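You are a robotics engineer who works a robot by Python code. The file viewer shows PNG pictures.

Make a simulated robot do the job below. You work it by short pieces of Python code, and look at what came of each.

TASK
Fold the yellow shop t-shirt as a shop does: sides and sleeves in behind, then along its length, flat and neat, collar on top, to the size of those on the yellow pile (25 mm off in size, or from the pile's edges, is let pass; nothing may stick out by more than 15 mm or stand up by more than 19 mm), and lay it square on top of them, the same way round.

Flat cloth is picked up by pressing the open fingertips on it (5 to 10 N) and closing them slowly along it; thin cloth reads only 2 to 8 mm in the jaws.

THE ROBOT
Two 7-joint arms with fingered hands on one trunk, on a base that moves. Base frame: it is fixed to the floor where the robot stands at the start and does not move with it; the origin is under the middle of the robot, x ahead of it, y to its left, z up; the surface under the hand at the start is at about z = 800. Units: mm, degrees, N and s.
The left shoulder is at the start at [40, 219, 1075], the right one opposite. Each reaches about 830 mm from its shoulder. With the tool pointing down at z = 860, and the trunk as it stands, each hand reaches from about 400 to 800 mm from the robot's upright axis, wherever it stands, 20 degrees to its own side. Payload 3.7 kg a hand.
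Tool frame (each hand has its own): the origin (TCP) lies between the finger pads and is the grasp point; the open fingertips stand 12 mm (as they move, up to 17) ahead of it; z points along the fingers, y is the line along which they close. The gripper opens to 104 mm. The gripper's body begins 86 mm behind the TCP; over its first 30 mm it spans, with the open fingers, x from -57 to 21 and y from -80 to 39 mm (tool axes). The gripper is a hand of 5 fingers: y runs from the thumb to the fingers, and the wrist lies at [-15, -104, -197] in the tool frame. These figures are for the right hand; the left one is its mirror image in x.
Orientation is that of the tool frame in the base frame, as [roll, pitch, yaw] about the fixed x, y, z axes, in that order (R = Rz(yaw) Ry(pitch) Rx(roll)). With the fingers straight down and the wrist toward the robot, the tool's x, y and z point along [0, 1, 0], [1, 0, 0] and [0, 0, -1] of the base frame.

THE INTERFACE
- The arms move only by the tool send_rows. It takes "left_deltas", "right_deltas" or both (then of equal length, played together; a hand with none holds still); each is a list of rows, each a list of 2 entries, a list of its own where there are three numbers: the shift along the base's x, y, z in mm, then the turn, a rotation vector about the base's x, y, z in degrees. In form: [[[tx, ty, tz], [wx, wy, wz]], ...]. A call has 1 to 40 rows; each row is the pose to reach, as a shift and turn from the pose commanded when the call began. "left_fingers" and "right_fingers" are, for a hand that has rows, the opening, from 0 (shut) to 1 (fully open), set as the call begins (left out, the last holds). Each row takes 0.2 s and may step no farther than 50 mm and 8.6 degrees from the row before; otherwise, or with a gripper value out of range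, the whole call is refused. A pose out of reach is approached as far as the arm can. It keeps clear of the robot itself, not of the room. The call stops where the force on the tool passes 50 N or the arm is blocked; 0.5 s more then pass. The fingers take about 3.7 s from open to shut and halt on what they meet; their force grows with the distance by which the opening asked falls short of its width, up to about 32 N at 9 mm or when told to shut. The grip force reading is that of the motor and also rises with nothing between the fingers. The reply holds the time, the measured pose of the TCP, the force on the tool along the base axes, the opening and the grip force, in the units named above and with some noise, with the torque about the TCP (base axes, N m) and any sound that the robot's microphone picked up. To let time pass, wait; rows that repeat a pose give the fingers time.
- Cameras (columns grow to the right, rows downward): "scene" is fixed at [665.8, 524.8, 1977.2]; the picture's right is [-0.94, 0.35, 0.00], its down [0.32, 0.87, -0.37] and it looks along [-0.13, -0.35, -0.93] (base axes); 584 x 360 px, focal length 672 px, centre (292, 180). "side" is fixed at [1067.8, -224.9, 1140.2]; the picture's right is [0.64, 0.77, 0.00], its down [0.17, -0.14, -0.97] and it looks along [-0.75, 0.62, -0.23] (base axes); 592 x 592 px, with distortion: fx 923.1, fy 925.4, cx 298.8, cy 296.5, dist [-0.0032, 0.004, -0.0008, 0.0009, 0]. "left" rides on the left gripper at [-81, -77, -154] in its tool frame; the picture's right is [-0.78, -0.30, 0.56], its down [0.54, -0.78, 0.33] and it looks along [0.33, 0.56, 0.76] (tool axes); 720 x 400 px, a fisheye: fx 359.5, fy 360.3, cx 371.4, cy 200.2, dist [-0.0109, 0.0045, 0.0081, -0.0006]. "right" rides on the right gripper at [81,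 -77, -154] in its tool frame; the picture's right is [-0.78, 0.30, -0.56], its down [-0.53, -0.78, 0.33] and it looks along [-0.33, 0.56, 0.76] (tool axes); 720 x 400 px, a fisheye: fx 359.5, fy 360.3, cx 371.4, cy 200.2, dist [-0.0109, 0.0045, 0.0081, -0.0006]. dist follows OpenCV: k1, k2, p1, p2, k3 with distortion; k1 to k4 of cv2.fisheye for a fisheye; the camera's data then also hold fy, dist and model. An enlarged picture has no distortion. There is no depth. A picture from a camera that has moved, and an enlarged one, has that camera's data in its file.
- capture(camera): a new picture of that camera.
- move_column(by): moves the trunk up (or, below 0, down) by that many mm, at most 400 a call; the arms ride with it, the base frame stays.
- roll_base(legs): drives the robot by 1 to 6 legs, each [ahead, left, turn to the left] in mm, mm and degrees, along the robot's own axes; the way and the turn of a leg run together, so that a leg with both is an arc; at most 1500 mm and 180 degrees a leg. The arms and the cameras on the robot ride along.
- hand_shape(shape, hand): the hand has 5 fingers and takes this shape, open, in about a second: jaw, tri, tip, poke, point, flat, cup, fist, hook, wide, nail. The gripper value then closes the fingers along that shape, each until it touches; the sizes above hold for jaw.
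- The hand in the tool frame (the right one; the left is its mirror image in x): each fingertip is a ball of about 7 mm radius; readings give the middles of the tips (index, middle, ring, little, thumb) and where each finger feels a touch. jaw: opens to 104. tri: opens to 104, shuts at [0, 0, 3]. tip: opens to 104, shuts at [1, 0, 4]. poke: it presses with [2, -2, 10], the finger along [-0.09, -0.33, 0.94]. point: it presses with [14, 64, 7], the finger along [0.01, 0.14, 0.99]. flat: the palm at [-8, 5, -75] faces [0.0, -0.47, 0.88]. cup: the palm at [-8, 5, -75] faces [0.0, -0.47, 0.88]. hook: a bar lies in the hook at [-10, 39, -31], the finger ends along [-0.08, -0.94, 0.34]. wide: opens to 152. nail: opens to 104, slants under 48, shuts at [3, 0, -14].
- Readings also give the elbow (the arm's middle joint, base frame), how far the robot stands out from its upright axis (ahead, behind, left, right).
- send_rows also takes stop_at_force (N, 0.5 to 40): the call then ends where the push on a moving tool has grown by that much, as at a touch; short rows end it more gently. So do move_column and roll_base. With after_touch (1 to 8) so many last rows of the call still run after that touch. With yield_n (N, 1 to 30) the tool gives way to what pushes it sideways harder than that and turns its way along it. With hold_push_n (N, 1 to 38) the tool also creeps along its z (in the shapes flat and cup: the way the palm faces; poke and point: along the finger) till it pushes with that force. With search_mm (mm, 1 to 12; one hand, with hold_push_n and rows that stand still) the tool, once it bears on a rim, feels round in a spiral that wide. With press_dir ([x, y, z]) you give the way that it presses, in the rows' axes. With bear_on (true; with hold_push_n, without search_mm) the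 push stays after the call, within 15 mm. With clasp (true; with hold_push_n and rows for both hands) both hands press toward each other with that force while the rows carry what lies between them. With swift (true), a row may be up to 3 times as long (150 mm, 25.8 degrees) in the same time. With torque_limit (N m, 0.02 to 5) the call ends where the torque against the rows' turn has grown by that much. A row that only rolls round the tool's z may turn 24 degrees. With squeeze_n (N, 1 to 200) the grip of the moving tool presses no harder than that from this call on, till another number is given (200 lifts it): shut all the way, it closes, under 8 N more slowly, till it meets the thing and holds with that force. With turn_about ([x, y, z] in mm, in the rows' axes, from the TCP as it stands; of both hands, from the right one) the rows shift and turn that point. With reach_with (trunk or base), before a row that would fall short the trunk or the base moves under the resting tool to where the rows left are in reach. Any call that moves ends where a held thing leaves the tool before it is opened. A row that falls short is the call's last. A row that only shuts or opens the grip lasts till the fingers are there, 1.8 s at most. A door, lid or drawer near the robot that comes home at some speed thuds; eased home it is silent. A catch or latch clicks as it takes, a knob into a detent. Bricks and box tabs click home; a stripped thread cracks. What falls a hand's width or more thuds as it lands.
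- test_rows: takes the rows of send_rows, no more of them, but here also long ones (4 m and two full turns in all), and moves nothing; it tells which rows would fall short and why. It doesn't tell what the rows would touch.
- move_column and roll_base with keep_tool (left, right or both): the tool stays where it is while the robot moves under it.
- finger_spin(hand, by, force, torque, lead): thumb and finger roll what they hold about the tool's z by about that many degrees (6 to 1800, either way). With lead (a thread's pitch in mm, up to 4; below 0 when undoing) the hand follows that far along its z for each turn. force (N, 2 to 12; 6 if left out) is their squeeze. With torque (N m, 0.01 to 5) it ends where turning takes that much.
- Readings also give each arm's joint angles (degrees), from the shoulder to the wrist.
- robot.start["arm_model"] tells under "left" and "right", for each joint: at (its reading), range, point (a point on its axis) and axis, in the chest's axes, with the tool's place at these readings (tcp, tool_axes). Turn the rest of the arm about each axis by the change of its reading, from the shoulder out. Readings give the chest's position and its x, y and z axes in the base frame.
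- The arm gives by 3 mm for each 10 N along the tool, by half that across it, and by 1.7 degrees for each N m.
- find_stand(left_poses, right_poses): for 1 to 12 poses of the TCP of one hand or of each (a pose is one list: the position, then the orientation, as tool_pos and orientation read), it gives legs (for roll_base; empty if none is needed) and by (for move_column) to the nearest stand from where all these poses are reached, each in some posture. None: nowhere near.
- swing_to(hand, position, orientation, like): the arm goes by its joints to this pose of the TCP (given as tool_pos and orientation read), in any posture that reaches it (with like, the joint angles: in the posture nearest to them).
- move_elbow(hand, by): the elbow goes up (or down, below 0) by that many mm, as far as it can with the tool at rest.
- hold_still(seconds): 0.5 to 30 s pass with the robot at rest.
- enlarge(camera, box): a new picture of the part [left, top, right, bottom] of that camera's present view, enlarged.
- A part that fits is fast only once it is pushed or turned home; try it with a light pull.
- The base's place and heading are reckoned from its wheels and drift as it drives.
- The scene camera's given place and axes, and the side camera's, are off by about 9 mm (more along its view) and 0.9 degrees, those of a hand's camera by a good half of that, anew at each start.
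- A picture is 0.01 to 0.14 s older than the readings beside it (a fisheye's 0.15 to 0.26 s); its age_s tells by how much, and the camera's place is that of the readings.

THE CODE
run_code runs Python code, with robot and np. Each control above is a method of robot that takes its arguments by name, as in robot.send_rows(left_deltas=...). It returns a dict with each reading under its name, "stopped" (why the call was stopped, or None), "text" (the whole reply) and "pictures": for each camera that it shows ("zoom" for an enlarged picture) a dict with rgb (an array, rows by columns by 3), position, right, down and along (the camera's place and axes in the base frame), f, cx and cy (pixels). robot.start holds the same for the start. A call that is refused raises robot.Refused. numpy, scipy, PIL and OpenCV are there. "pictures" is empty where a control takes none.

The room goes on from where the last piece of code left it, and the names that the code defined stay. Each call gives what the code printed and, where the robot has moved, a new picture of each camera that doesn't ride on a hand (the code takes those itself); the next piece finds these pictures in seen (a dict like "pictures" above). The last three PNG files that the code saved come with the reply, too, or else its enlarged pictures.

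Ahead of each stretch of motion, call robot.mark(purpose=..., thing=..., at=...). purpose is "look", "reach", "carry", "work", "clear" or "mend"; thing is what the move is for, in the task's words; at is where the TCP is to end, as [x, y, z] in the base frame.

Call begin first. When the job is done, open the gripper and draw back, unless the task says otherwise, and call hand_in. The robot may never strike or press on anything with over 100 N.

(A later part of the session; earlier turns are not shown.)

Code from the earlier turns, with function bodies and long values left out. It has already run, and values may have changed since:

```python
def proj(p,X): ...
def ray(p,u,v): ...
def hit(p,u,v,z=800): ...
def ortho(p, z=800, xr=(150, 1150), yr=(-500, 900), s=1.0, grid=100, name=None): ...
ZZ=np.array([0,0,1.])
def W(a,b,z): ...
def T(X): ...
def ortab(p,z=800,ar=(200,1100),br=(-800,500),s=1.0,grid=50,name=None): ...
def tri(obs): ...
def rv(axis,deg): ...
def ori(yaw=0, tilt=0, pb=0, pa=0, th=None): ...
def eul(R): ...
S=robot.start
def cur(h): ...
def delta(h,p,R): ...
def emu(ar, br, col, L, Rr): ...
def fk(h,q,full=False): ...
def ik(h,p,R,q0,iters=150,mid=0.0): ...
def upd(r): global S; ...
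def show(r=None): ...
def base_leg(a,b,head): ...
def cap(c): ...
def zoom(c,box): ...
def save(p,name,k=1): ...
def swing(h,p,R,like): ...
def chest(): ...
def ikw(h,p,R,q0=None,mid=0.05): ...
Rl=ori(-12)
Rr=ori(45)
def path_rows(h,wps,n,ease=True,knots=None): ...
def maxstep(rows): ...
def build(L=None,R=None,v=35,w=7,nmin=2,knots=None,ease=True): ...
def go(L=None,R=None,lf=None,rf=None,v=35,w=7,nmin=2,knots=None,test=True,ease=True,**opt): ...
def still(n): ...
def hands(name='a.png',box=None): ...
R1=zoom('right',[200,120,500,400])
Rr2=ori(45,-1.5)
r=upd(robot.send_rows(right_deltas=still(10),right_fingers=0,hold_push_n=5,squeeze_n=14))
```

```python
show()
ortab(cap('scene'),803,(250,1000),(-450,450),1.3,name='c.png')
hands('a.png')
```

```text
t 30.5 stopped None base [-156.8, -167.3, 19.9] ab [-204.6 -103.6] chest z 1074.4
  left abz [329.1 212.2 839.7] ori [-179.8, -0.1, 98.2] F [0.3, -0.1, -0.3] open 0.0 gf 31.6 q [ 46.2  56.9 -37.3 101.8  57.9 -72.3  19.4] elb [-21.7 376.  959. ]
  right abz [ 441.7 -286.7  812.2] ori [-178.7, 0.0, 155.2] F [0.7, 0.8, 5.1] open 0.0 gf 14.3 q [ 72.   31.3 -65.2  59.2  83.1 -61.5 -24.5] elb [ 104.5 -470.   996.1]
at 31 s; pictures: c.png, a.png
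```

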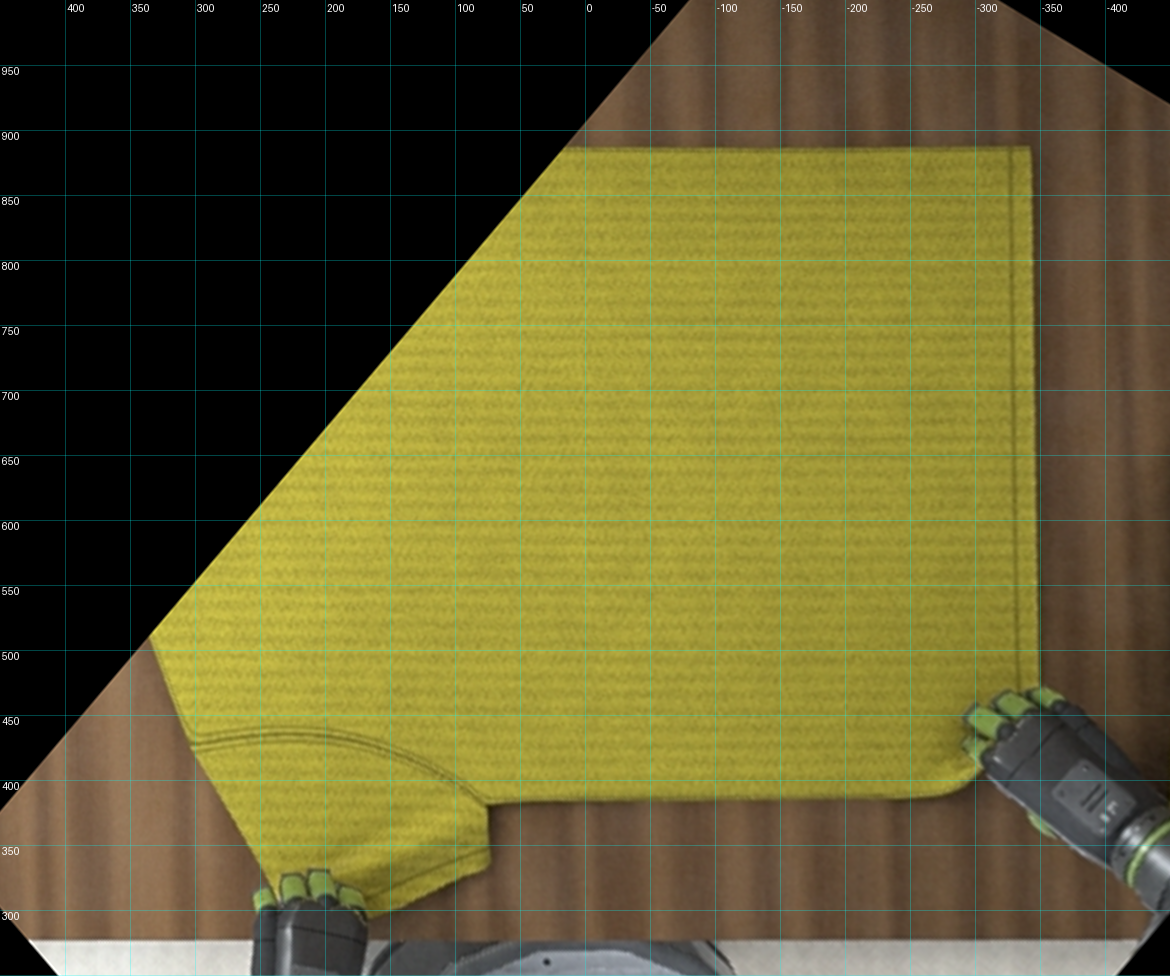

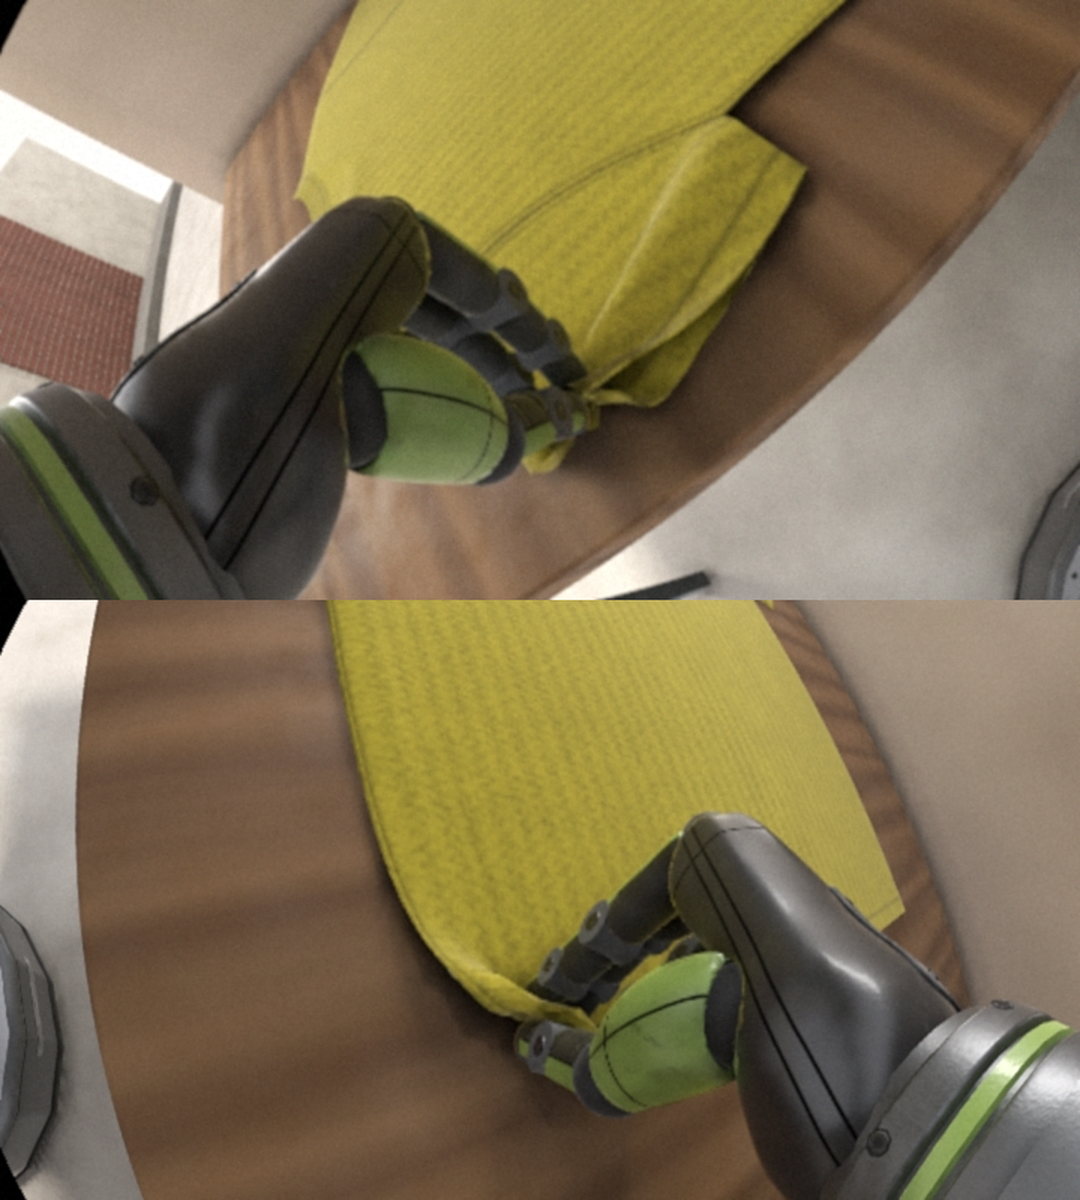

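```python
robot.mark(purpose='work',thing='yellow t-shirt, draw it nearer',at=list(map(float,W(150,214,840))))
r=go([(W(300,203,840),Rl),(W(150,214,840),Rl)],[(W(432,-286,828),Rr),(W(282,-274,832),Rr)],knots=[0.22,1],v=18)
ortab(cap('scene'),803,(100,850),(-450,450),1.3,name='c.png')
hands('a.png')
```

```text
t 34.7 stopped None base [-156.9, -167.3, 19.9] ab [-204.7 -103.5] chest z 1074.0
  left abz [150.9 214.5 840.4] ori [179.9, 0.1, 98.1] F [0.4, -0.2, -0.2] open 0.0 gf 31.6 q [ 21.4  99.6 -35.3 138.2  58.8 -45.   46.5] elb [-165.5  431.6 1118.9]
  right abz [ 280.1 -274.5  829.7] ori [-179.8, -0.2, 155.2] F [0.0, 0.4, 0.0] open 0.0 gf 13.9 q [ 64.   55.1 -65.5 109.1  73.8 -60.5   5.6] elb [  15.7 -570.8  995.9]
at 35 s; pictures: scene, side, c.png, a.png
```

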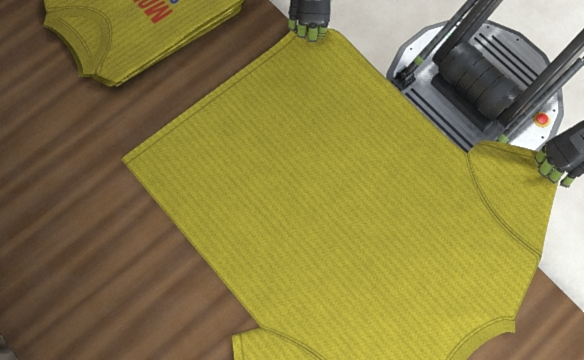

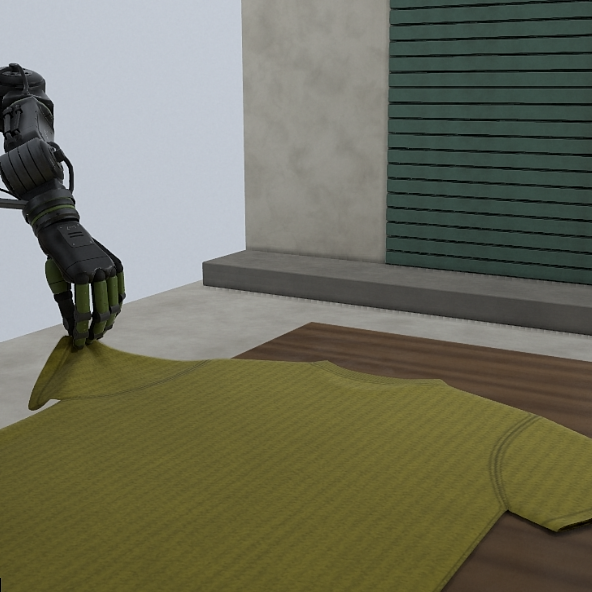

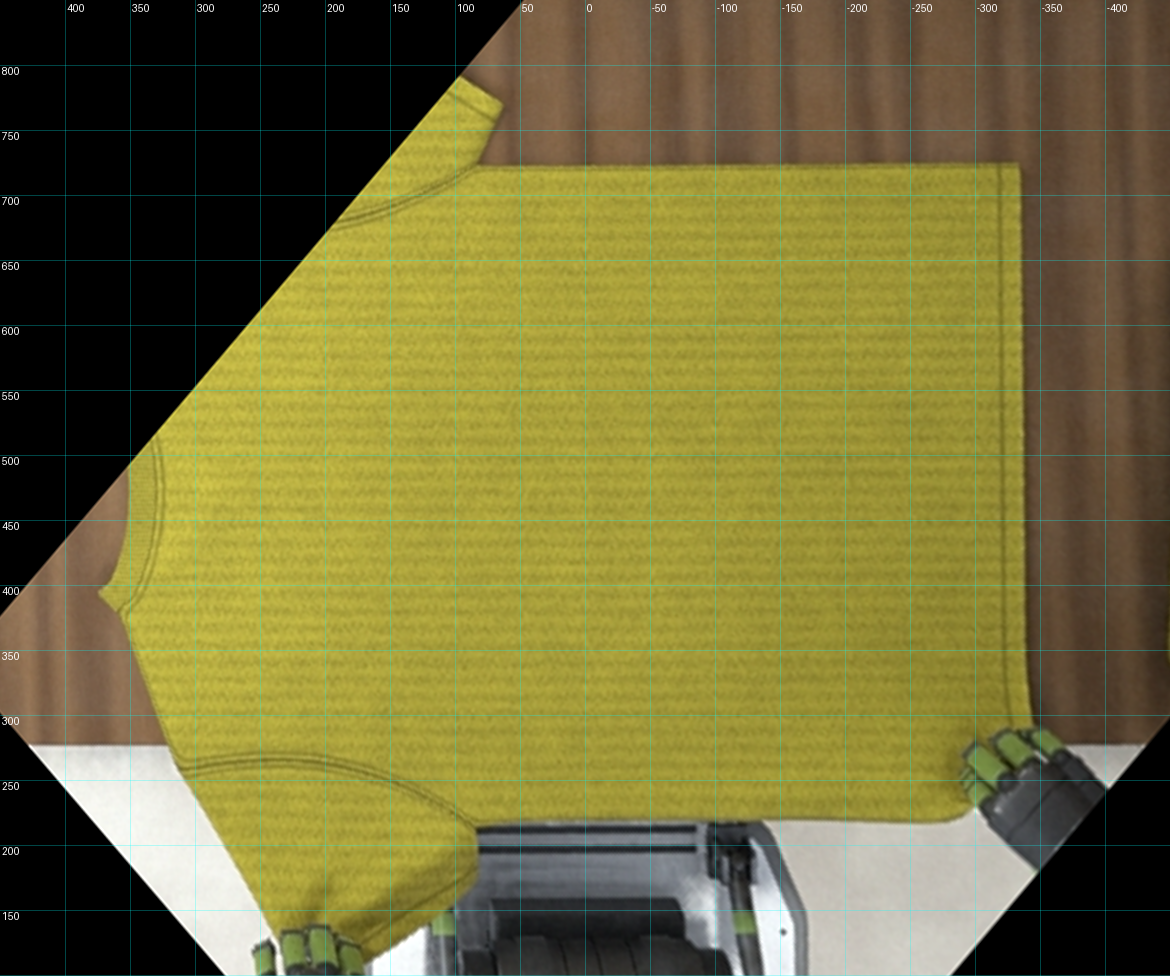

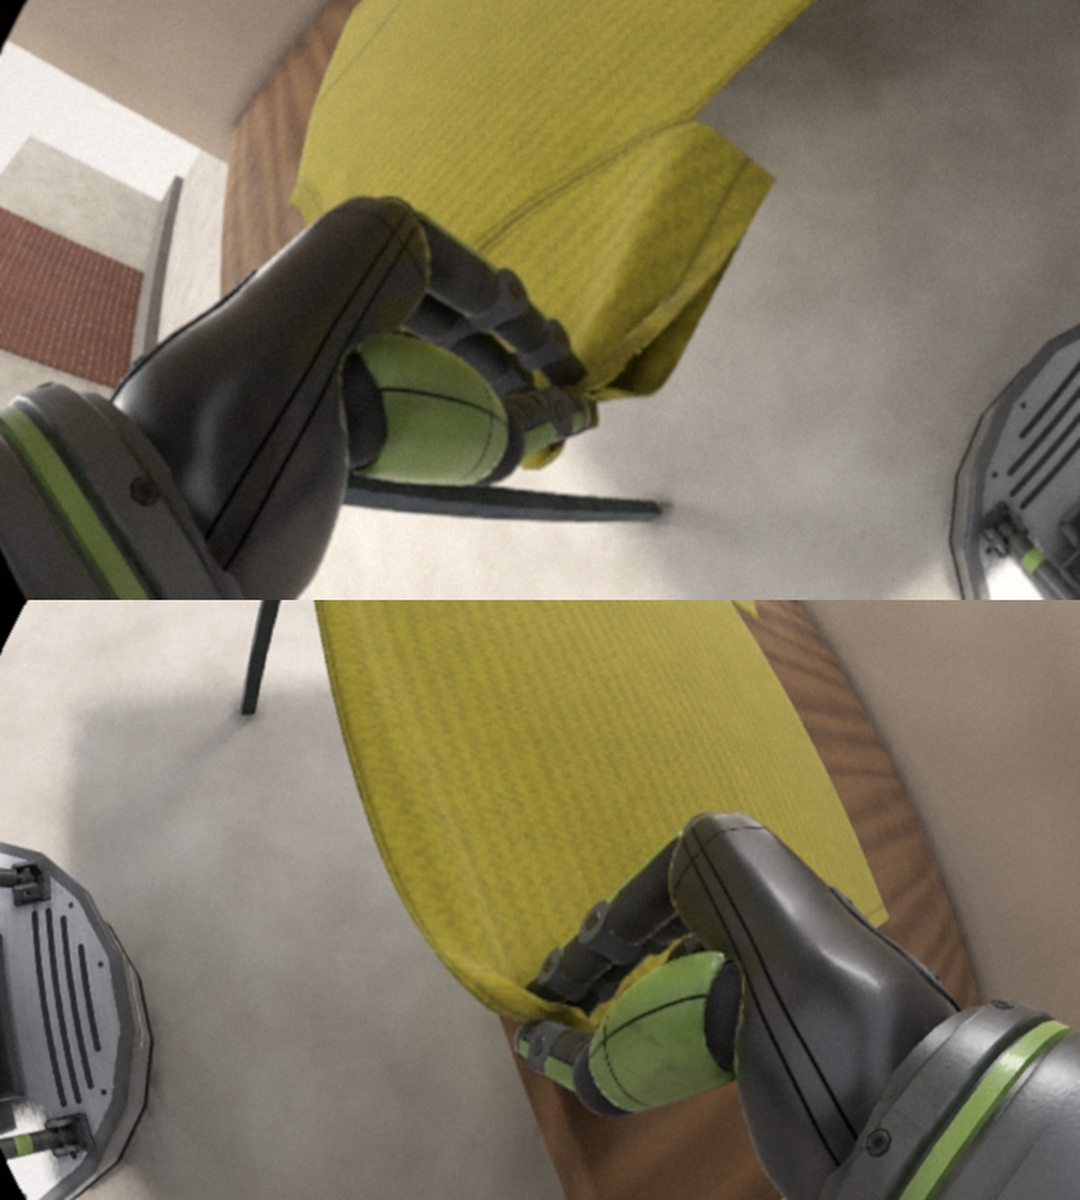

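```python
robot.mark(purpose='work',thing='yellow t-shirt, fold the near side and sleeve in',at=list(map(float,W(534,214,842))))
r=go([(W(200,214,900),ori(-12,0,5)),(W(260,214,955),ori(-12,0,10))],[(W(303,-274,855),ori(45,0,8)),(W(338,-274,872),ori(45,0,18))],v=22)
if r:
    r=upd(robot.roll_base(legs=[[170,0,0]],keep_tool='right')); show()
    hands('a.png')
```

```text
t 37.4 stopped None base [-156.9, -167.3, 19.9] ab [-204.7 -103.5] chest z 1073.9
  left abz [260.3 213.7 955.2] ori [-170.2, 2.0, 97.7] F [0.0, 0.2, -0.5] open 0.0 gf 32.5 q [  59.1   58.1  -29.8  107.2   72.5 -100.    22.4] elb [ -4.8 381.6 999.1]
  right abz [ 338.6 -274.1  872.1] ori [-167.1, -12.3, 153.5] F [-0.1, 0.5, 0.0] open 0.0 gf 13.9 q [ 75.8  38.5 -64.6  77.   90.2 -80.7  -6. ] elb [  89.  -503.8 1018.9]
t 41.5 stopped None base [5.0, -110.4, 19.9] ab [ -33.1 -105.5] chest z 1074.3
  left abz [431.1 211.4 955.1] ori [-170.3, 2.0, 97.7] F [0.2, 0.1, -0.3] open 0.0 gf 31.8 q [ 59.1  58.  -29.8 107.2  72.4 -99.9  22.4] elb [165.9 380.2 998.9]
  right abz [ 338.3 -276.4  872. ] ori [-166.8, -12.7, 153.3] F [0.1, 0.4, -0.1] open 0.0 gf 14.0 q [ 68.3  61.  -62.8 121.3  90.8 -75.9  16.6] elb [ 167.1 -590.7 1020.1]
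at 42 s; pictures: scene, side, a.png
```

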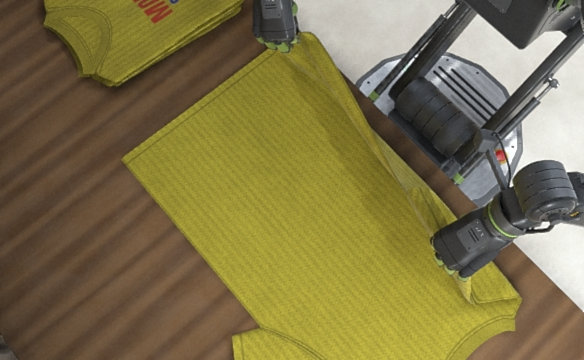

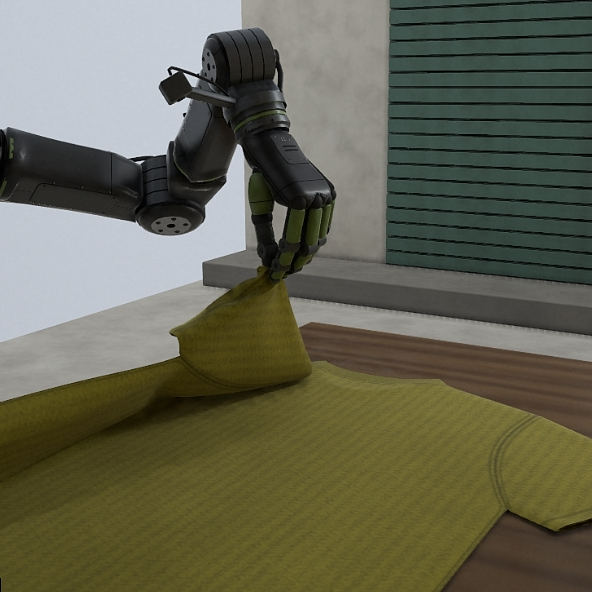

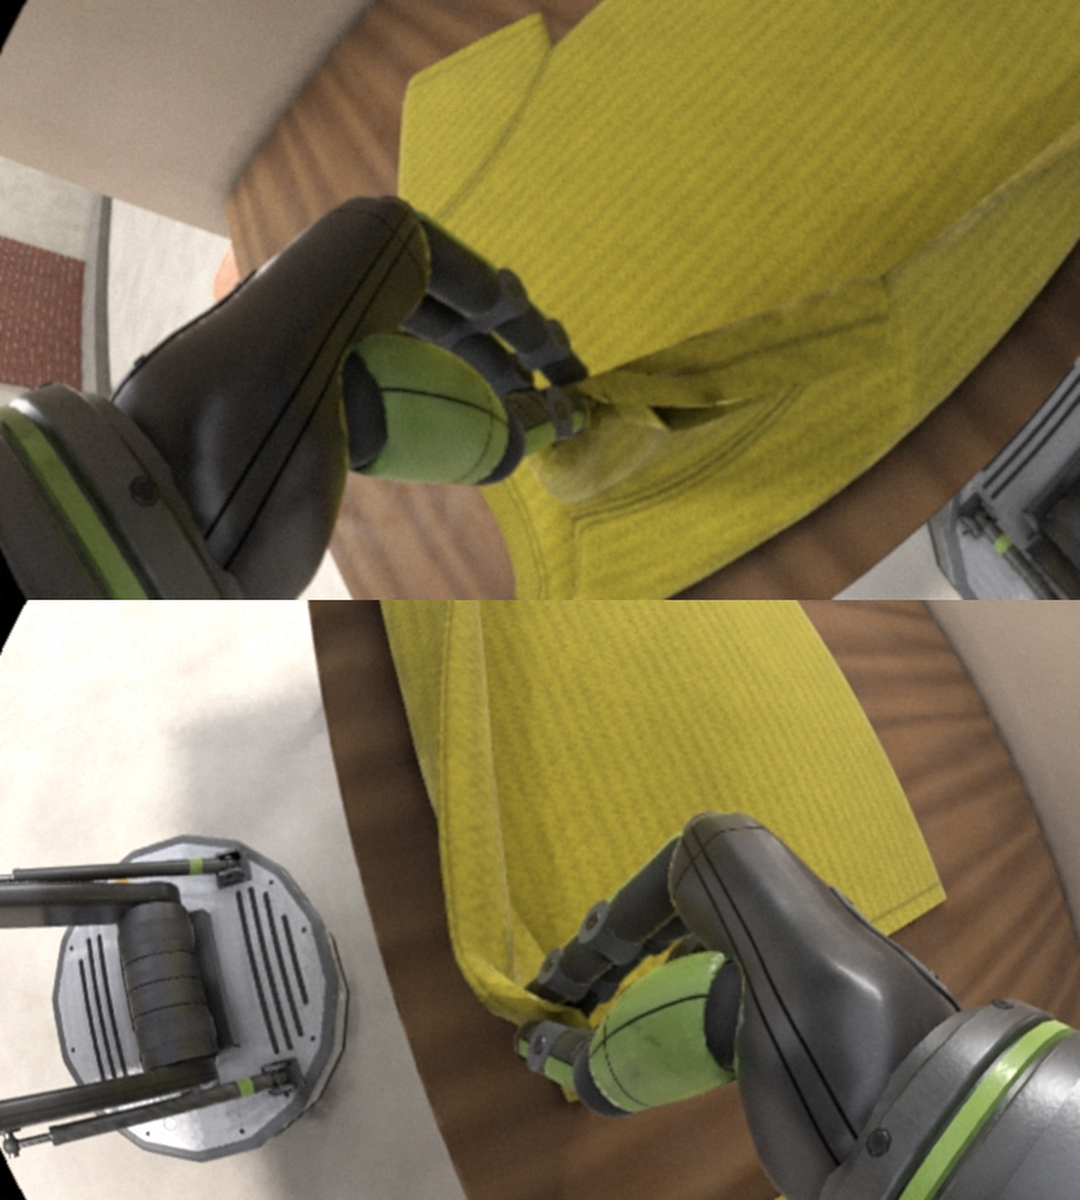

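```python
r=go([(W(480,213,912),ori(-12,0,20)),(W(522,213,852),ori(-12,0,30))],[(W(375,-276,866),ori(45,0,30)),(W(402,-277,842),ori(45,0,42))],v=22)
ortab(cap('scene'),806,(200,800),(-450,450),1.5,grid=25,name='c.png')
hands('a.png')
```

```text
t 44.3 stopped None base [4.9, -110.4, 19.9] ab [ -33.2 -105.4] chest z 1074.2
  left abz [522.  213.2 851.6] ori [-150.7, 6.0, 99.6] F [-0.1, 0.1, 0.1] open 0.0 gf 32.1 q [  68.1   36.9  -43.7   62.4   63.6 -100.5    4.2] elb [254.1 294.9 990.9]
  right abz [ 401.3 -277.1  841.6] ori [-147.5, -28.1, 146.7] F [-0.1, 0.3, -0.4] open 0.0 gf 13.8 q [ 70.3  42.3 -66.8  83.6 102.4 -91.9   4.1] elb [ 241.2 -522.1  999. ]
at 45 s; pictures: scene, side, c.png, a.png
```

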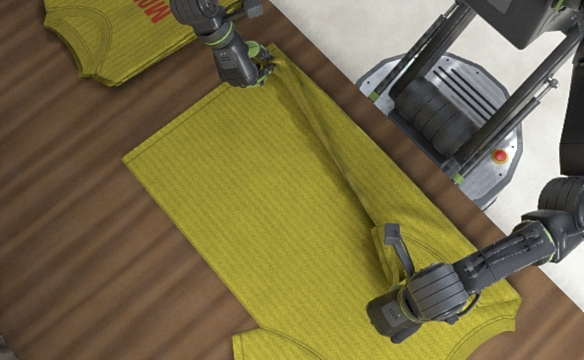

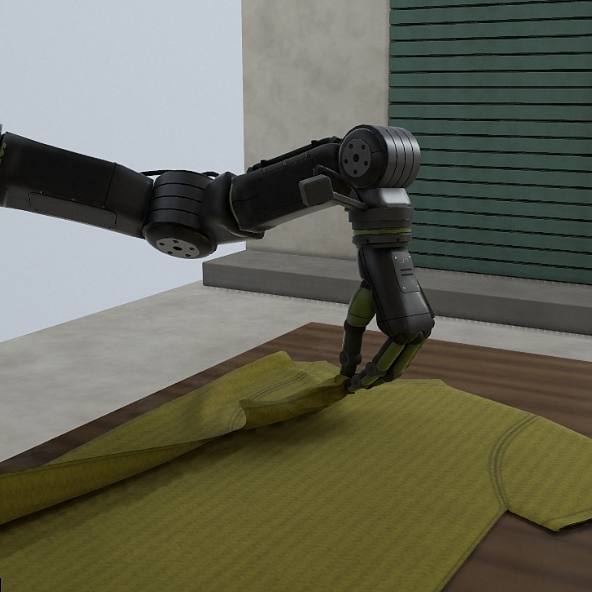

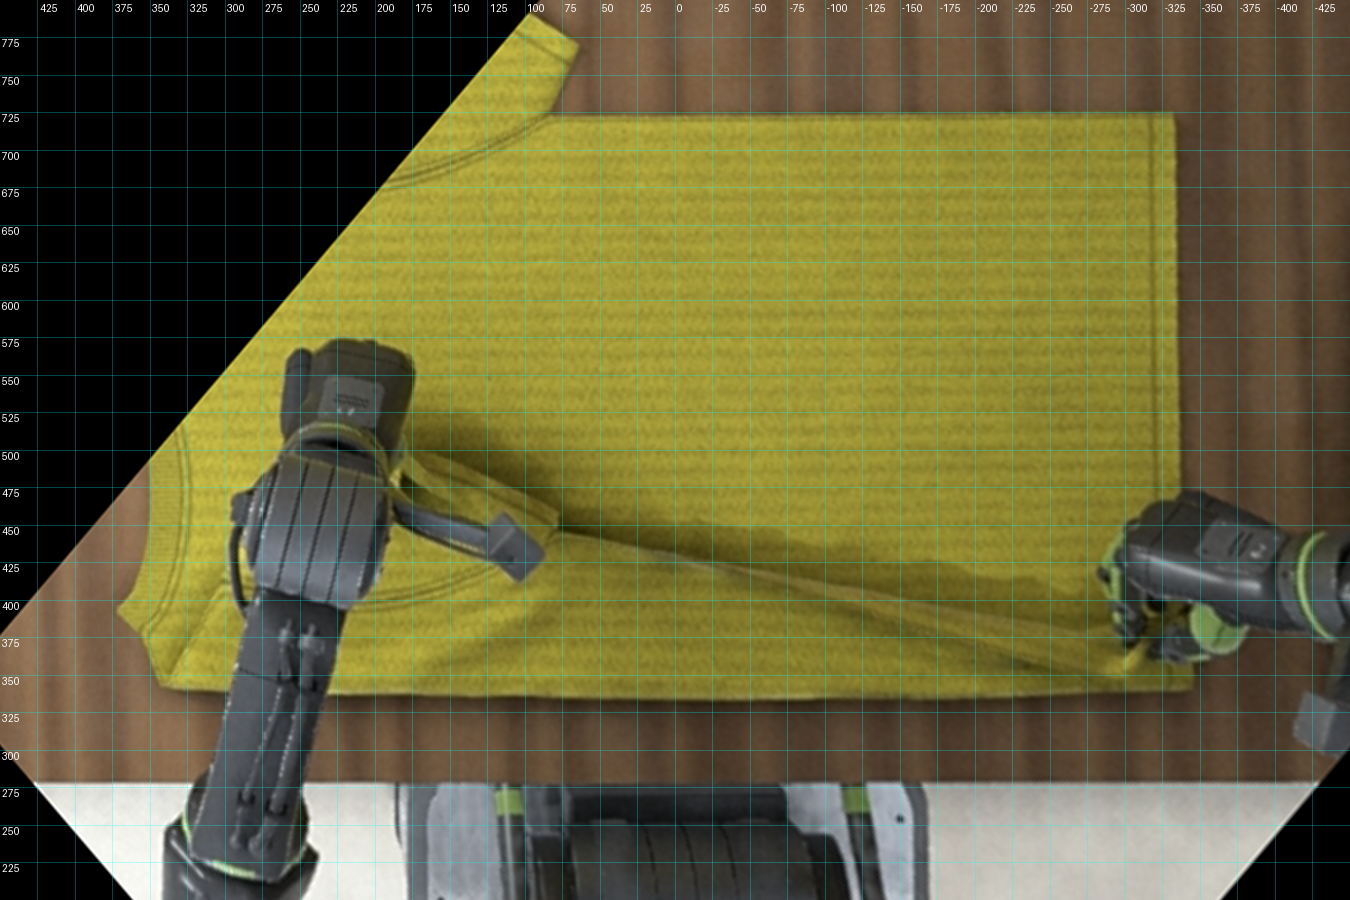

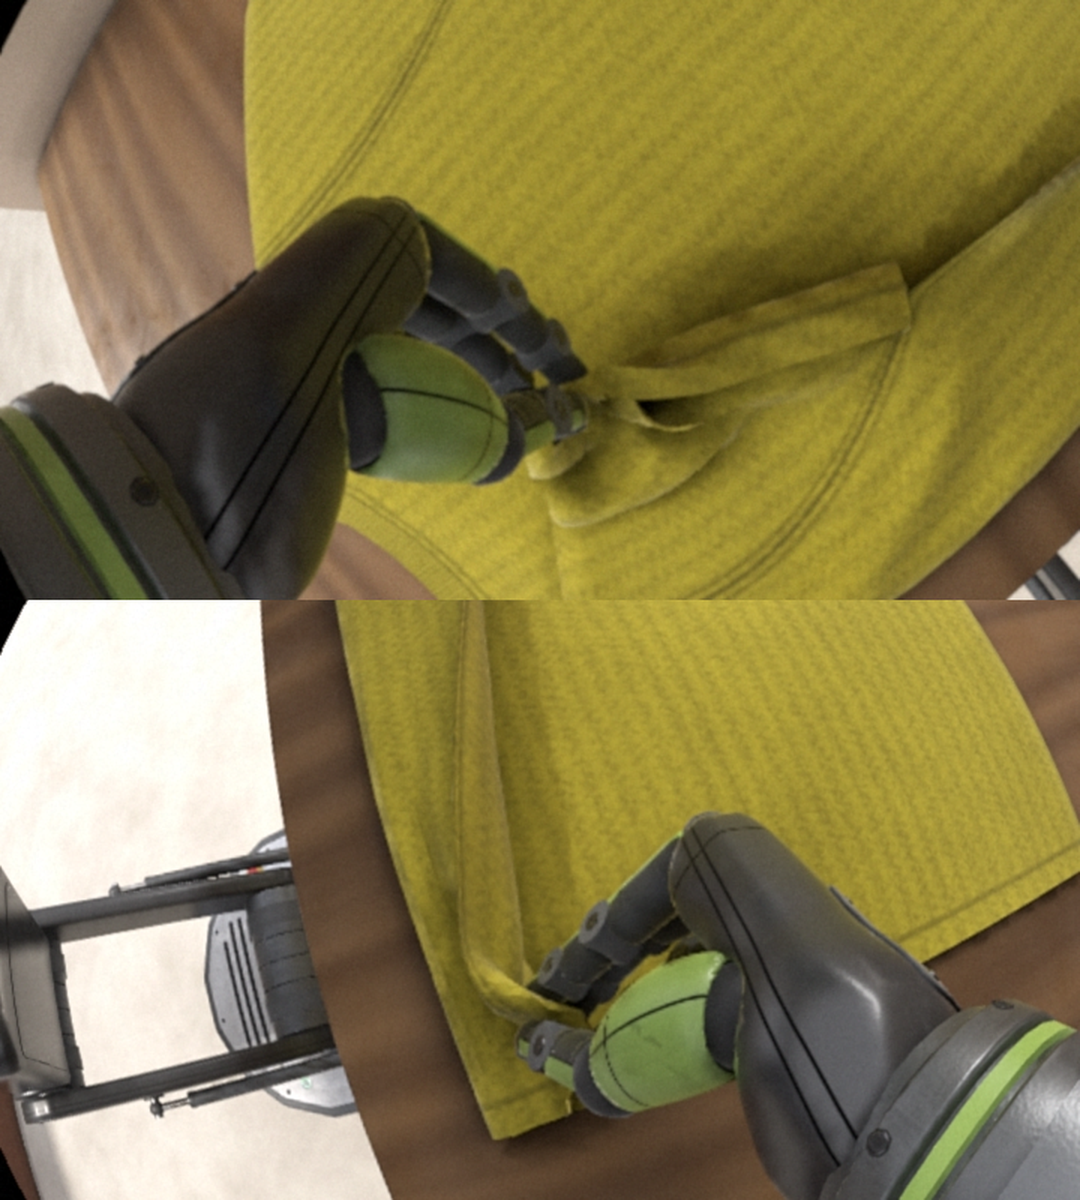

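```python
Rl3=ori(-12,0,47); Rr3=ori(45,0,50)
print(ikw('left',W(536,213,834),Rl3),ikw('left',W(590,213,840),ori(-12,0,40)))
r=go([(W(535,213,834),Rl3)],[(W(408,-277,838),Rr3)],v=15,w=5)
print(r['left_fingertips'],r['right_fingertips'])
hands('a.png')
save(zoom('side',[150,300,400,500]),'b.png',1.5)
```

```text
(array([  82.8,   18.2,  -53.9,   14.4,   61.5, -101.6,  -14.7]), np.float64(8.181312220565617), np.float64(0.896894731918955), array([ 225.7,  292.9, 1048.1])) (array([ 84. ,  17.4, -50. ,  14.4,  57.5, -94.7, -15.1]), np.float64(27.679773679939007), np.float64(2.9025703243032654), array([ 228.3,  290.2, 1055.4]))
NOT RUN: left hand would fall short: row 5 (row 5: the arm is stretched; short by 3.0 mm and 2.0 degrees; no clear posture reaches the last pose from here; it does with the base 100.0 mm ahead and 0.0 to the left; it does with the tool turned by [3.0, -15.0, 2.0] degrees about the base axes; with reach_with the robot looks for a place from which the rows are in reach)
left fingertips at the last pose, as now bent (base frame): [[433.0, 375.0, 826.0], [425.0, 392.0, 829.0], [423.0, 409.0, 830.0], [431.0, 427.0, 835.0], [425.0, 381.0, 835.0]]
right fingertips at the last pose, as now bent (base frame): [[473.0, -119.0, 839.0], [483.0, -126.0, 830.0], [497.0, -135.0, 824.0], [517.0, -137.0, 823.0], [474.0, -133.0, 844.0]]
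Traceback (most recent call last):
  File "code22", line 5, in <module>
    print(r['left_fingertips'],r['right_fingertips'])
          ~^^^^^^^^^^^^^^^^^^^
TypeError: 'NoneType' object is not subscriptable
at 45 s; pictures: scene, side
```

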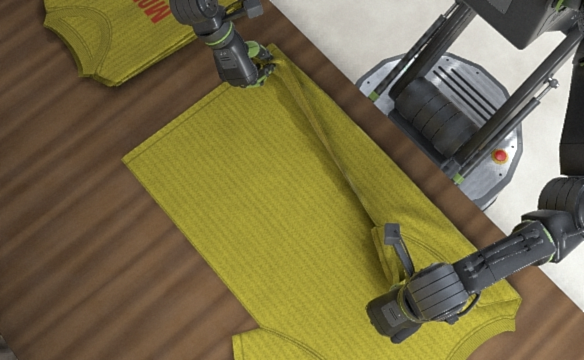

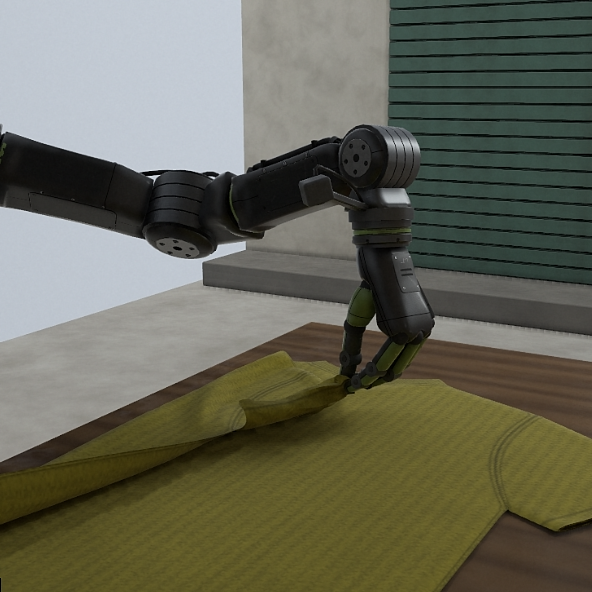

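```python
def ikh(h,p,R,ar,br,head=20,cz=1074.3,q0=None,mid=0.05):
    c=W(ar,br,cz); Rc=rv(ZZ,head); q0=S[h+'_joint angles'] if q0 is None else q0
    q,e,er,el=ik(h,Rc.T@(p-c),Rc.T@R,q0,mid=mid); return q,round(float(e),1),round(float(er),1),T(Rc@el+c)
for ar,br,cz in [(60,-60,1074),(110,-50,1074),(110,-50,1130)]:
    print(ar,br,cz)
    for h,p,R_ in [('left',W(522,213,852),ori(-12,0,30)),('left',W(535,213,834),ori(-12,0,47)),('left',W(595,213,840),ori(-12,0,40)),('right',W(402,-277,842),ori(45,0,42)),('right',W(408,-277,838),ori(45,0,50)),('right',W(470,-285,845),ori(45,0,42)),('left',W(840,213,815),ori(10,0,0)),('right',W(715,-300,815),ori(-20,0,0))]:
        print('  ',h,T(p),ikh(h,p,R_,ar,br,cz=cz))
```

```text
60 -60 1074
   left [522. 213. 852.] (array([ 77.5,  55.6, -73.2,  93.9,  85.5, -87.5,  26.9]), 0.0, 0.0, array([ 290.2,  408.1, 1039.3]))
   left [535. 213. 834.] (array([ 83.6,  43.6, -85.6,  70. ,  97. , -94.7,  17.7]), 0.0, 0.0, array([ 340.6,  361.4, 1050.3]))
   left [595. 213. 840.] (array([ 82.7,  36.4, -78.9,  56.8,  89.5, -93.3,  10.7]), 0.0, 0.0, array([ 363.8,  329.6, 1045.5]))
   right [ 402. -277.  842.] (array([ 70.1,  60.9, -72.8, 106.1, 108.2, -84.4,   7.4]), 0.0, 0.0, array([ 261.3, -548.9, 1021.3]))
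   right [ 408. -277.  838.] (array([ 71.8,  56.5, -76.5,  97.7, 112.8, -88.8,   6. ]), 0.0, 0.0, array([ 281.7, -534.8, 1018.6]))
   right [ 470. -285.  845.] (array([ 75.5,  52.2, -76.2,  88.1, 109.4, -88.2,  -0.7]), 0.0, 0.0, array([ 302.9, -519.7, 1026.2]))
   left [840. 213. 815.] (array([ 82.2,   6.3, -56.2,   4.8,  49.4, -47.1,  10.6]), 26.7, 1.5, array([ 414.1,  175.3, 1043.5]))
   right [ 715. -300.  815.] (array([ 75.8,  33.5, -77.1,  72. ,  45.1, -71.9,  62.1]), 0.0, 0.0, array([ 366.6, -439.6, 1010.9]))
110 -50 1074
   left [522. 213. 852.] (array([ 74.4,  61.5, -70.8, 107.1,  85.4, -87.7,  34. ]), 0.0, 0.0, array([ 312.,  437., 1037.]))
   left [535. 213. 834.] (array([ 82.6,  51.2, -85.4,  86.6,  97.6, -93. ,  26.4]), 0.0, 0.0, array([ 361.2,  401.9, 1049.7]))
   left [595. 213. 840.] (array([ 82.4,  45.5, -81.3,  76.3,  92.2, -91.3,  21.1]), 0.0, 0.0, array([ 383.1,  379.7, 1047.4]))
   right [ 402. -277.  842.] (array([ 65.1,  68.8, -69.2, 117.1, 108.1, -82.5,   9.7]), 0.0, 0.0, array([ 271.1, -560.2, 1024.7]))
   right [ 408. -277.  838.] (array([ 67.2,  64.4, -73.3, 109.4, 112.4, -86.8,   8.9]), 0.0, 0.0, array([ 292.7, -549. , 1019.4]))
   right [ 470. -285.  845.] (array([ 71.8,  60.5, -73.6, 100.8, 109.4, -86.4,   3.1]), 0.0, 0.0, array([ 314.6, -537.7, 1025.4]))
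   left [840. 213. 815.] (array([ 72.3,  17.9, -49.3,  37.1,  37.8, -61.5,  24. ]), 0.0, 0.0, array([444.4, 250.3, 994.6]))
   right [ 715. -300.  815.] (array([ 73. ,  41.9, -75.9,  87.8,  43.4, -76.5,  67.7]), 0.0, 0.0, array([ 388.1, -468.3, 1005.8]))
110 -50 1130
   left [522. 213. 852.] (array([ 62.5,  60.1, -65.8, 106. ,  78.3, -84. ,  32.6]), 0.0, 0.0, array([ 306.5,  433.2, 1058.6]))
   left [535. 213. 834.] (array([ 72.5,  49.7, -80.3,  84.4,  91.2, -90. ,  24.7]), 0.0, 0.0, array([ 359.4,  396.6, 1068.9]))
   left [595. 213. 840.] (array([ 73.1,  44.1, -76.2,  74.5,  86.1, -88.2,  19.4]), 0.0, 0.0, array([ 380.6,  374.3, 1066.2]))
   right [ 402. -277.  842.] (array([ 54.8,  67. , -67.4, 114.5, 101.5, -78.2,   6.1]), 0.0, 0.0, array([ 268.3, -555.7, 1054.8]))
   right [ 408. -277.  838.] (array([ 58.5,  62.5, -72.3, 106.3, 106.6, -82.8,   4.9]), 0.0, 0.0, array([ 291.1, -543.5, 1049.5]))
   right [ 470. -285.  845.] (array([ 63.2,  58.9, -72. ,  98.4, 104.2, -82.2,  -0.5]), 0.0, 0.0, array([ 312. , -532.9, 1054.4]))
   left [840. 213. 815.] (array([ 69.1,  15.1, -49.4,  30. ,  37. , -53.5,  22.7]), 0.0, 0.0, array([ 443. ,  235.5, 1033.2]))
   right [ 715. -300.  815.] (array([ 66.9,  40.5, -76.5,  84.7,  38.5, -71.2,  69.5]), 0.0, 0.0, array([ 384. , -462. , 1034.8]))
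at 45 s; pictures: none, as the robot has not moved
```

```python
r=upd(robot.roll_base(legs=[base_leg(115,-50,20)],keep_tool='both')); show()
if r['stopped'] is None:
    r=go([(W(536,213,834),Rl3)],[(W(409,-277,838),Rr3)],v=15,w=5)
hands('a.png')
save(zoom('side',[150,300,400,500]),'b.png',1.5)
ortab(cap('scene'),806,(200,800),(-450,450),1.5,grid=25,name='c.png')
```

```text
t 48.7 stopped None base [121.6, -7.9, 20.0] ab [111.6 -49. ] chest z 1075.0
  left abz [522.1 212.4 852.3] ori [-150.4, 6.1, 99.8] F [-0.1, 0.1, 0.0] open 0.0 gf 32.0 q [  49.4   51.2  -35.9  108.7   72.9 -106.    31.9] elb [321.5 412.  953. ]
  right abz [ 403.  -277.4  842.1] ori [-147.6, -28.1, 146.9] F [-0.2, 0.5, -0.4] open 0.0 gf 14.3 q [ 60.2  69.8 -63.6 118.3 107.3 -83.7   9.5] elb [ 269.4 -557.9 1021. ]
t 50.4 stopped None base [121.6, -7.9, 20.0] ab [111.6 -49. ] chest z 1074.8
  left abz [535.5 213.1 833.8] ori [-133.8, 8.7, 101.8] F [-0.4, -0.1, 0.2] open 0.0 gf 31.9 q [  61.7   46.4  -53.1   88.7   82.2 -108.6   27.9] elb [361.6 391.  977.1]
  right abz [ 408.5 -276.8  838.1] ori [-140.1, -32.7, 143.0] F [0.0, 0.3, -0.6] open 0.0 gf 14.6 q [ 60.5  65.1 -65.3 110.9 110.6 -89.1   9.6] elb [ 290.6 -546.6 1009. ]
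at 51 s; pictures: scene, side, a.png, b.png, c.png
```

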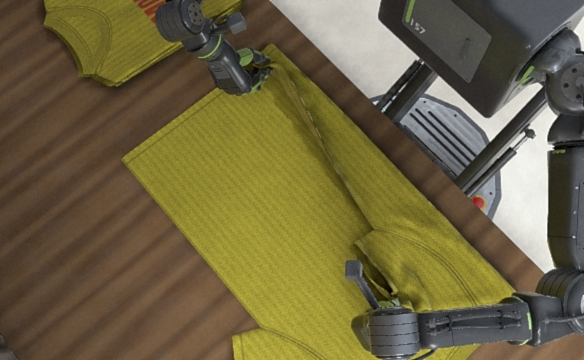

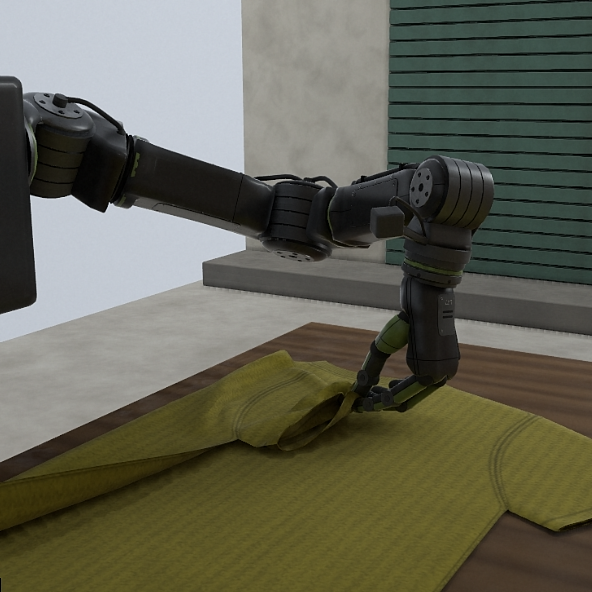

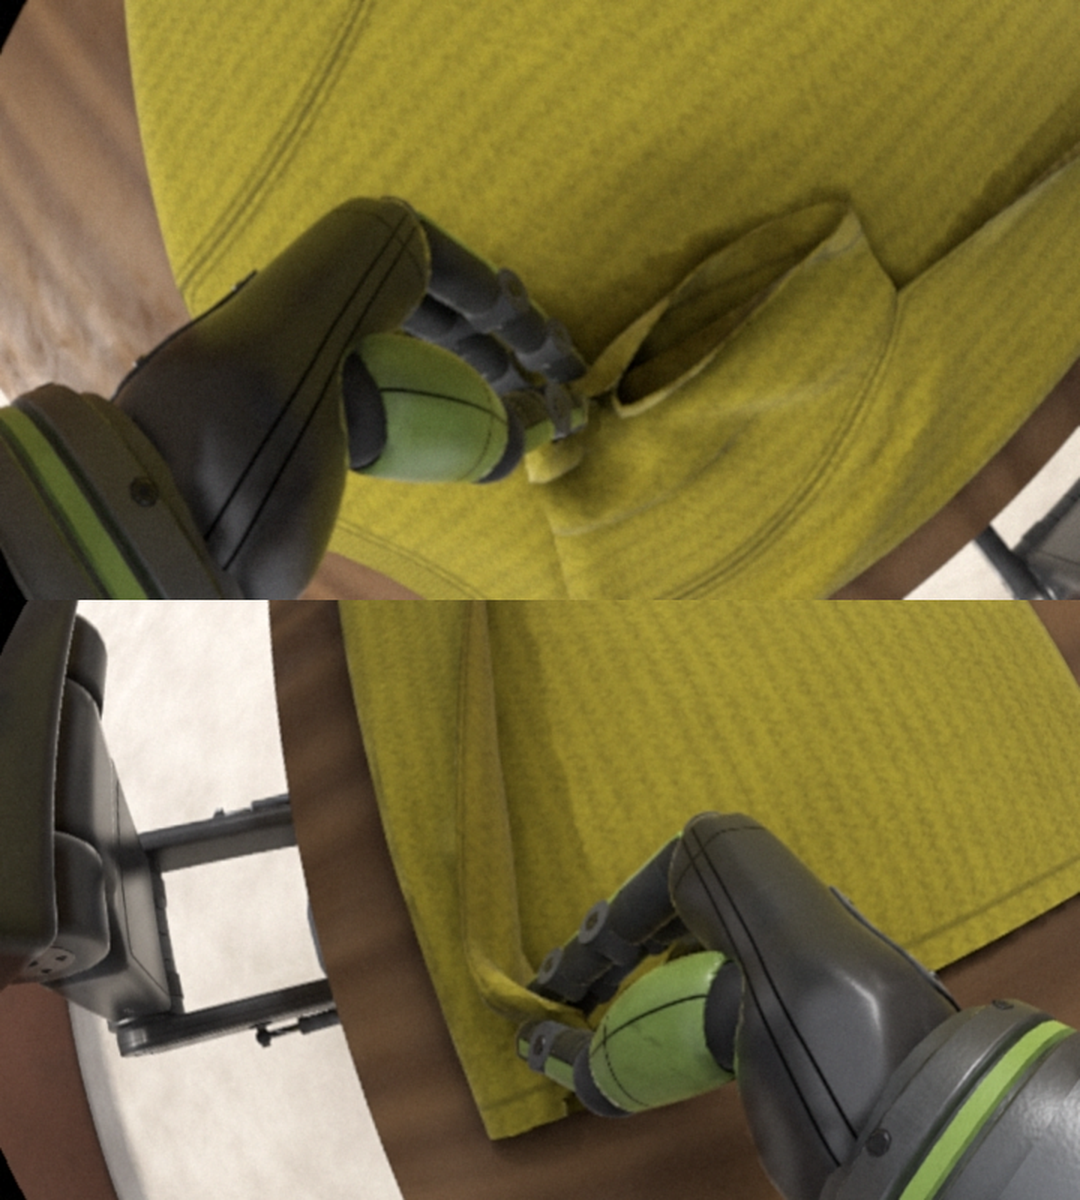

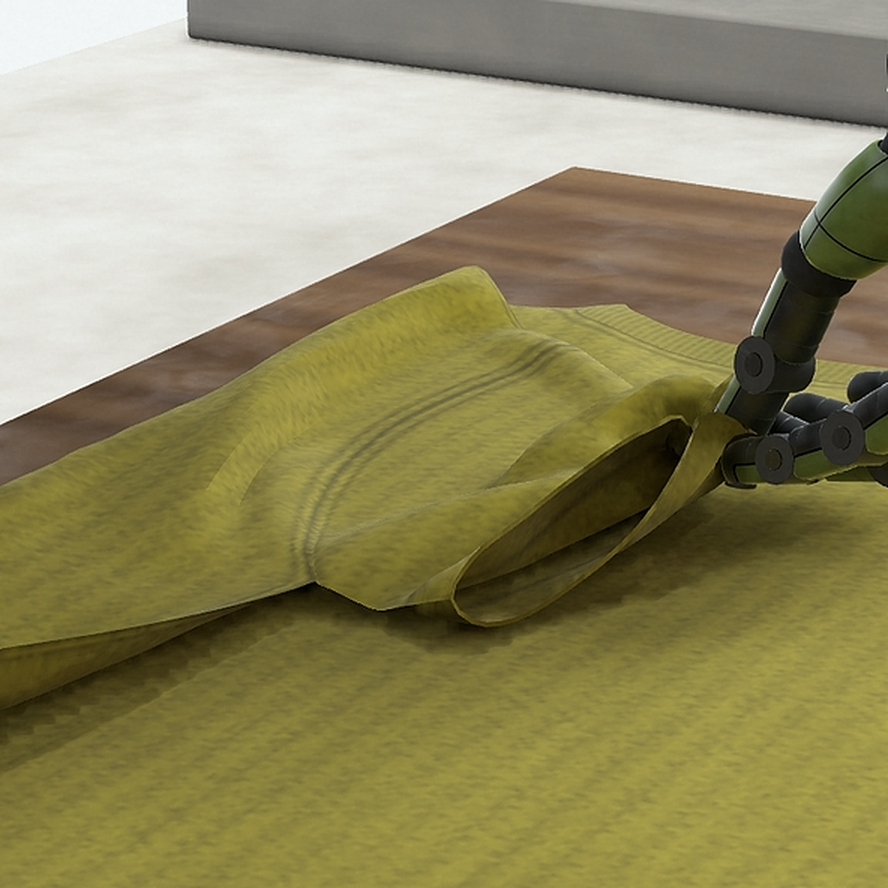

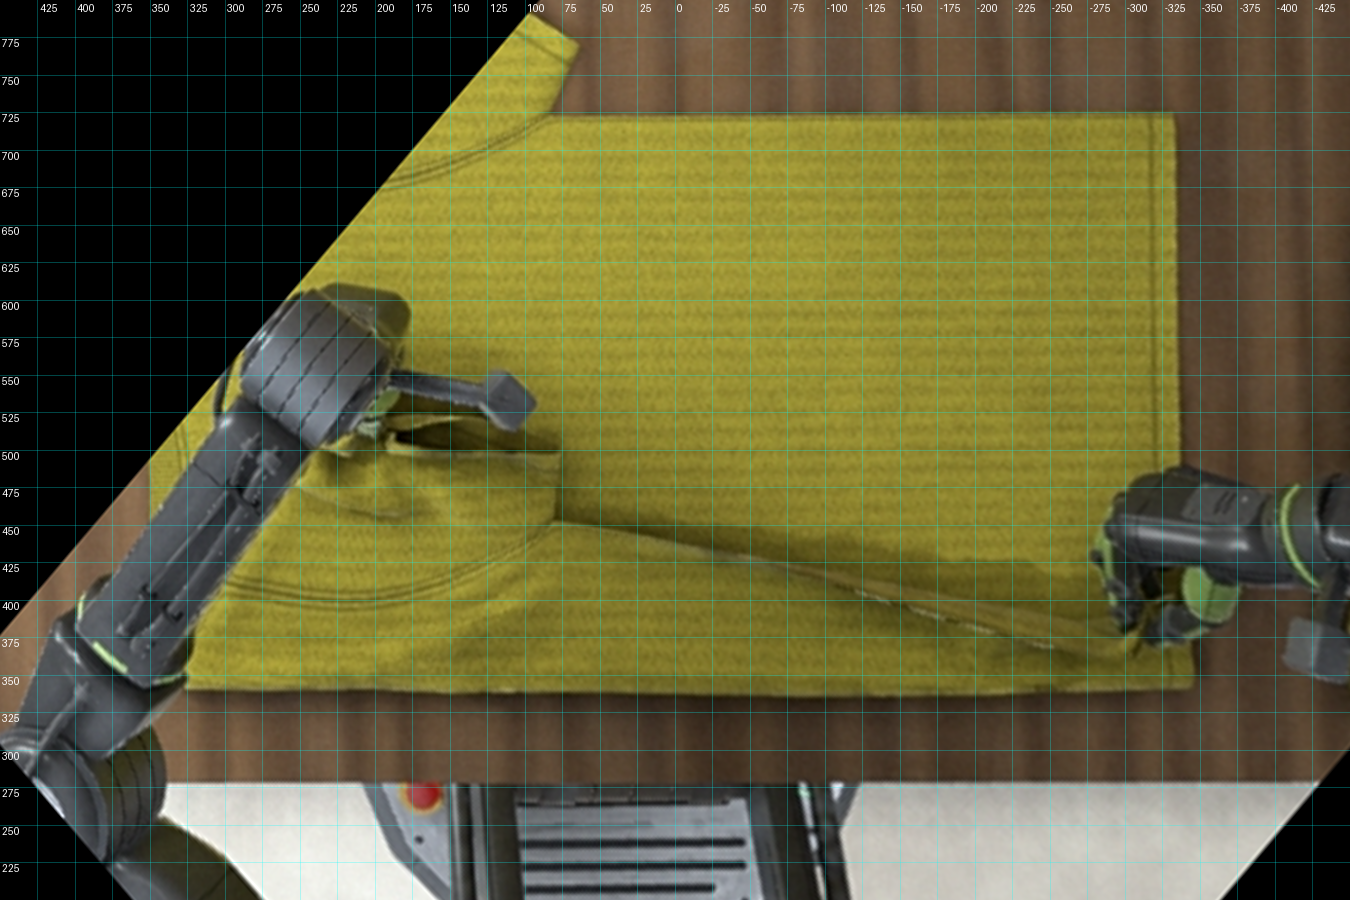

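```python
robot.mark(purpose='clear',thing='yellow t-shirt, near side',at=list(map(float,W(680,213,900))))
pl0,Rl0=cur('left'); pr0,Rr0=cur('right')
r=go([(pl0+[0,0,1],Rl0),(W(565,213,836),ori(-12,0,42)),(W(610,213,842),ori(-10,0,32)),(W(690,213,905),ori(-5,0,10))],
     [(pr0+[0,0,2],Rr0),(W(440,-282,839),ori(45,0,41)),(W(482,-286,836),ori(40,0,30)),(W(570,-295,900),ori(20,0,10))],
     lf=0.22,rf=0.22,knots=[0.14,0.42,0.66,1],nmin=17)
hands('a.png')
ortab(cap('scene'),806,(200,800),(-450,450),1.5,grid=25,name='c.png')
save(zoom('side',[0,250,420,592]),'b.png',1.5)
```

```text
t 56.0 stopped None base [121.6, -7.9, 20.0] ab [111.6 -49. ] chest z 1075.0
  left abz [688.9 213.3 903.9] ori [-170.0, 0.9, 104.9] F [-0.2, 0.1, -0.2] open 21.8 gf 0.1 q [ 74.   44.6 -57.   86.1  63.7 -86.2  28.8] elb [ 383.9  382.7 1020. ]
  right abz [ 569.8 -295.4  899.6] ori [-170.5, -3.9, 129.7] F [0.1, 0.2, -0.1] open 22.4 gf 0.1 q [ 70.4  63.2 -58.7 113.8  77.5 -79.8  28.7] elb [ 308.2 -542.2 1031.9]
at 56 s; pictures: scene, side, a.png, c.png, b.png
```

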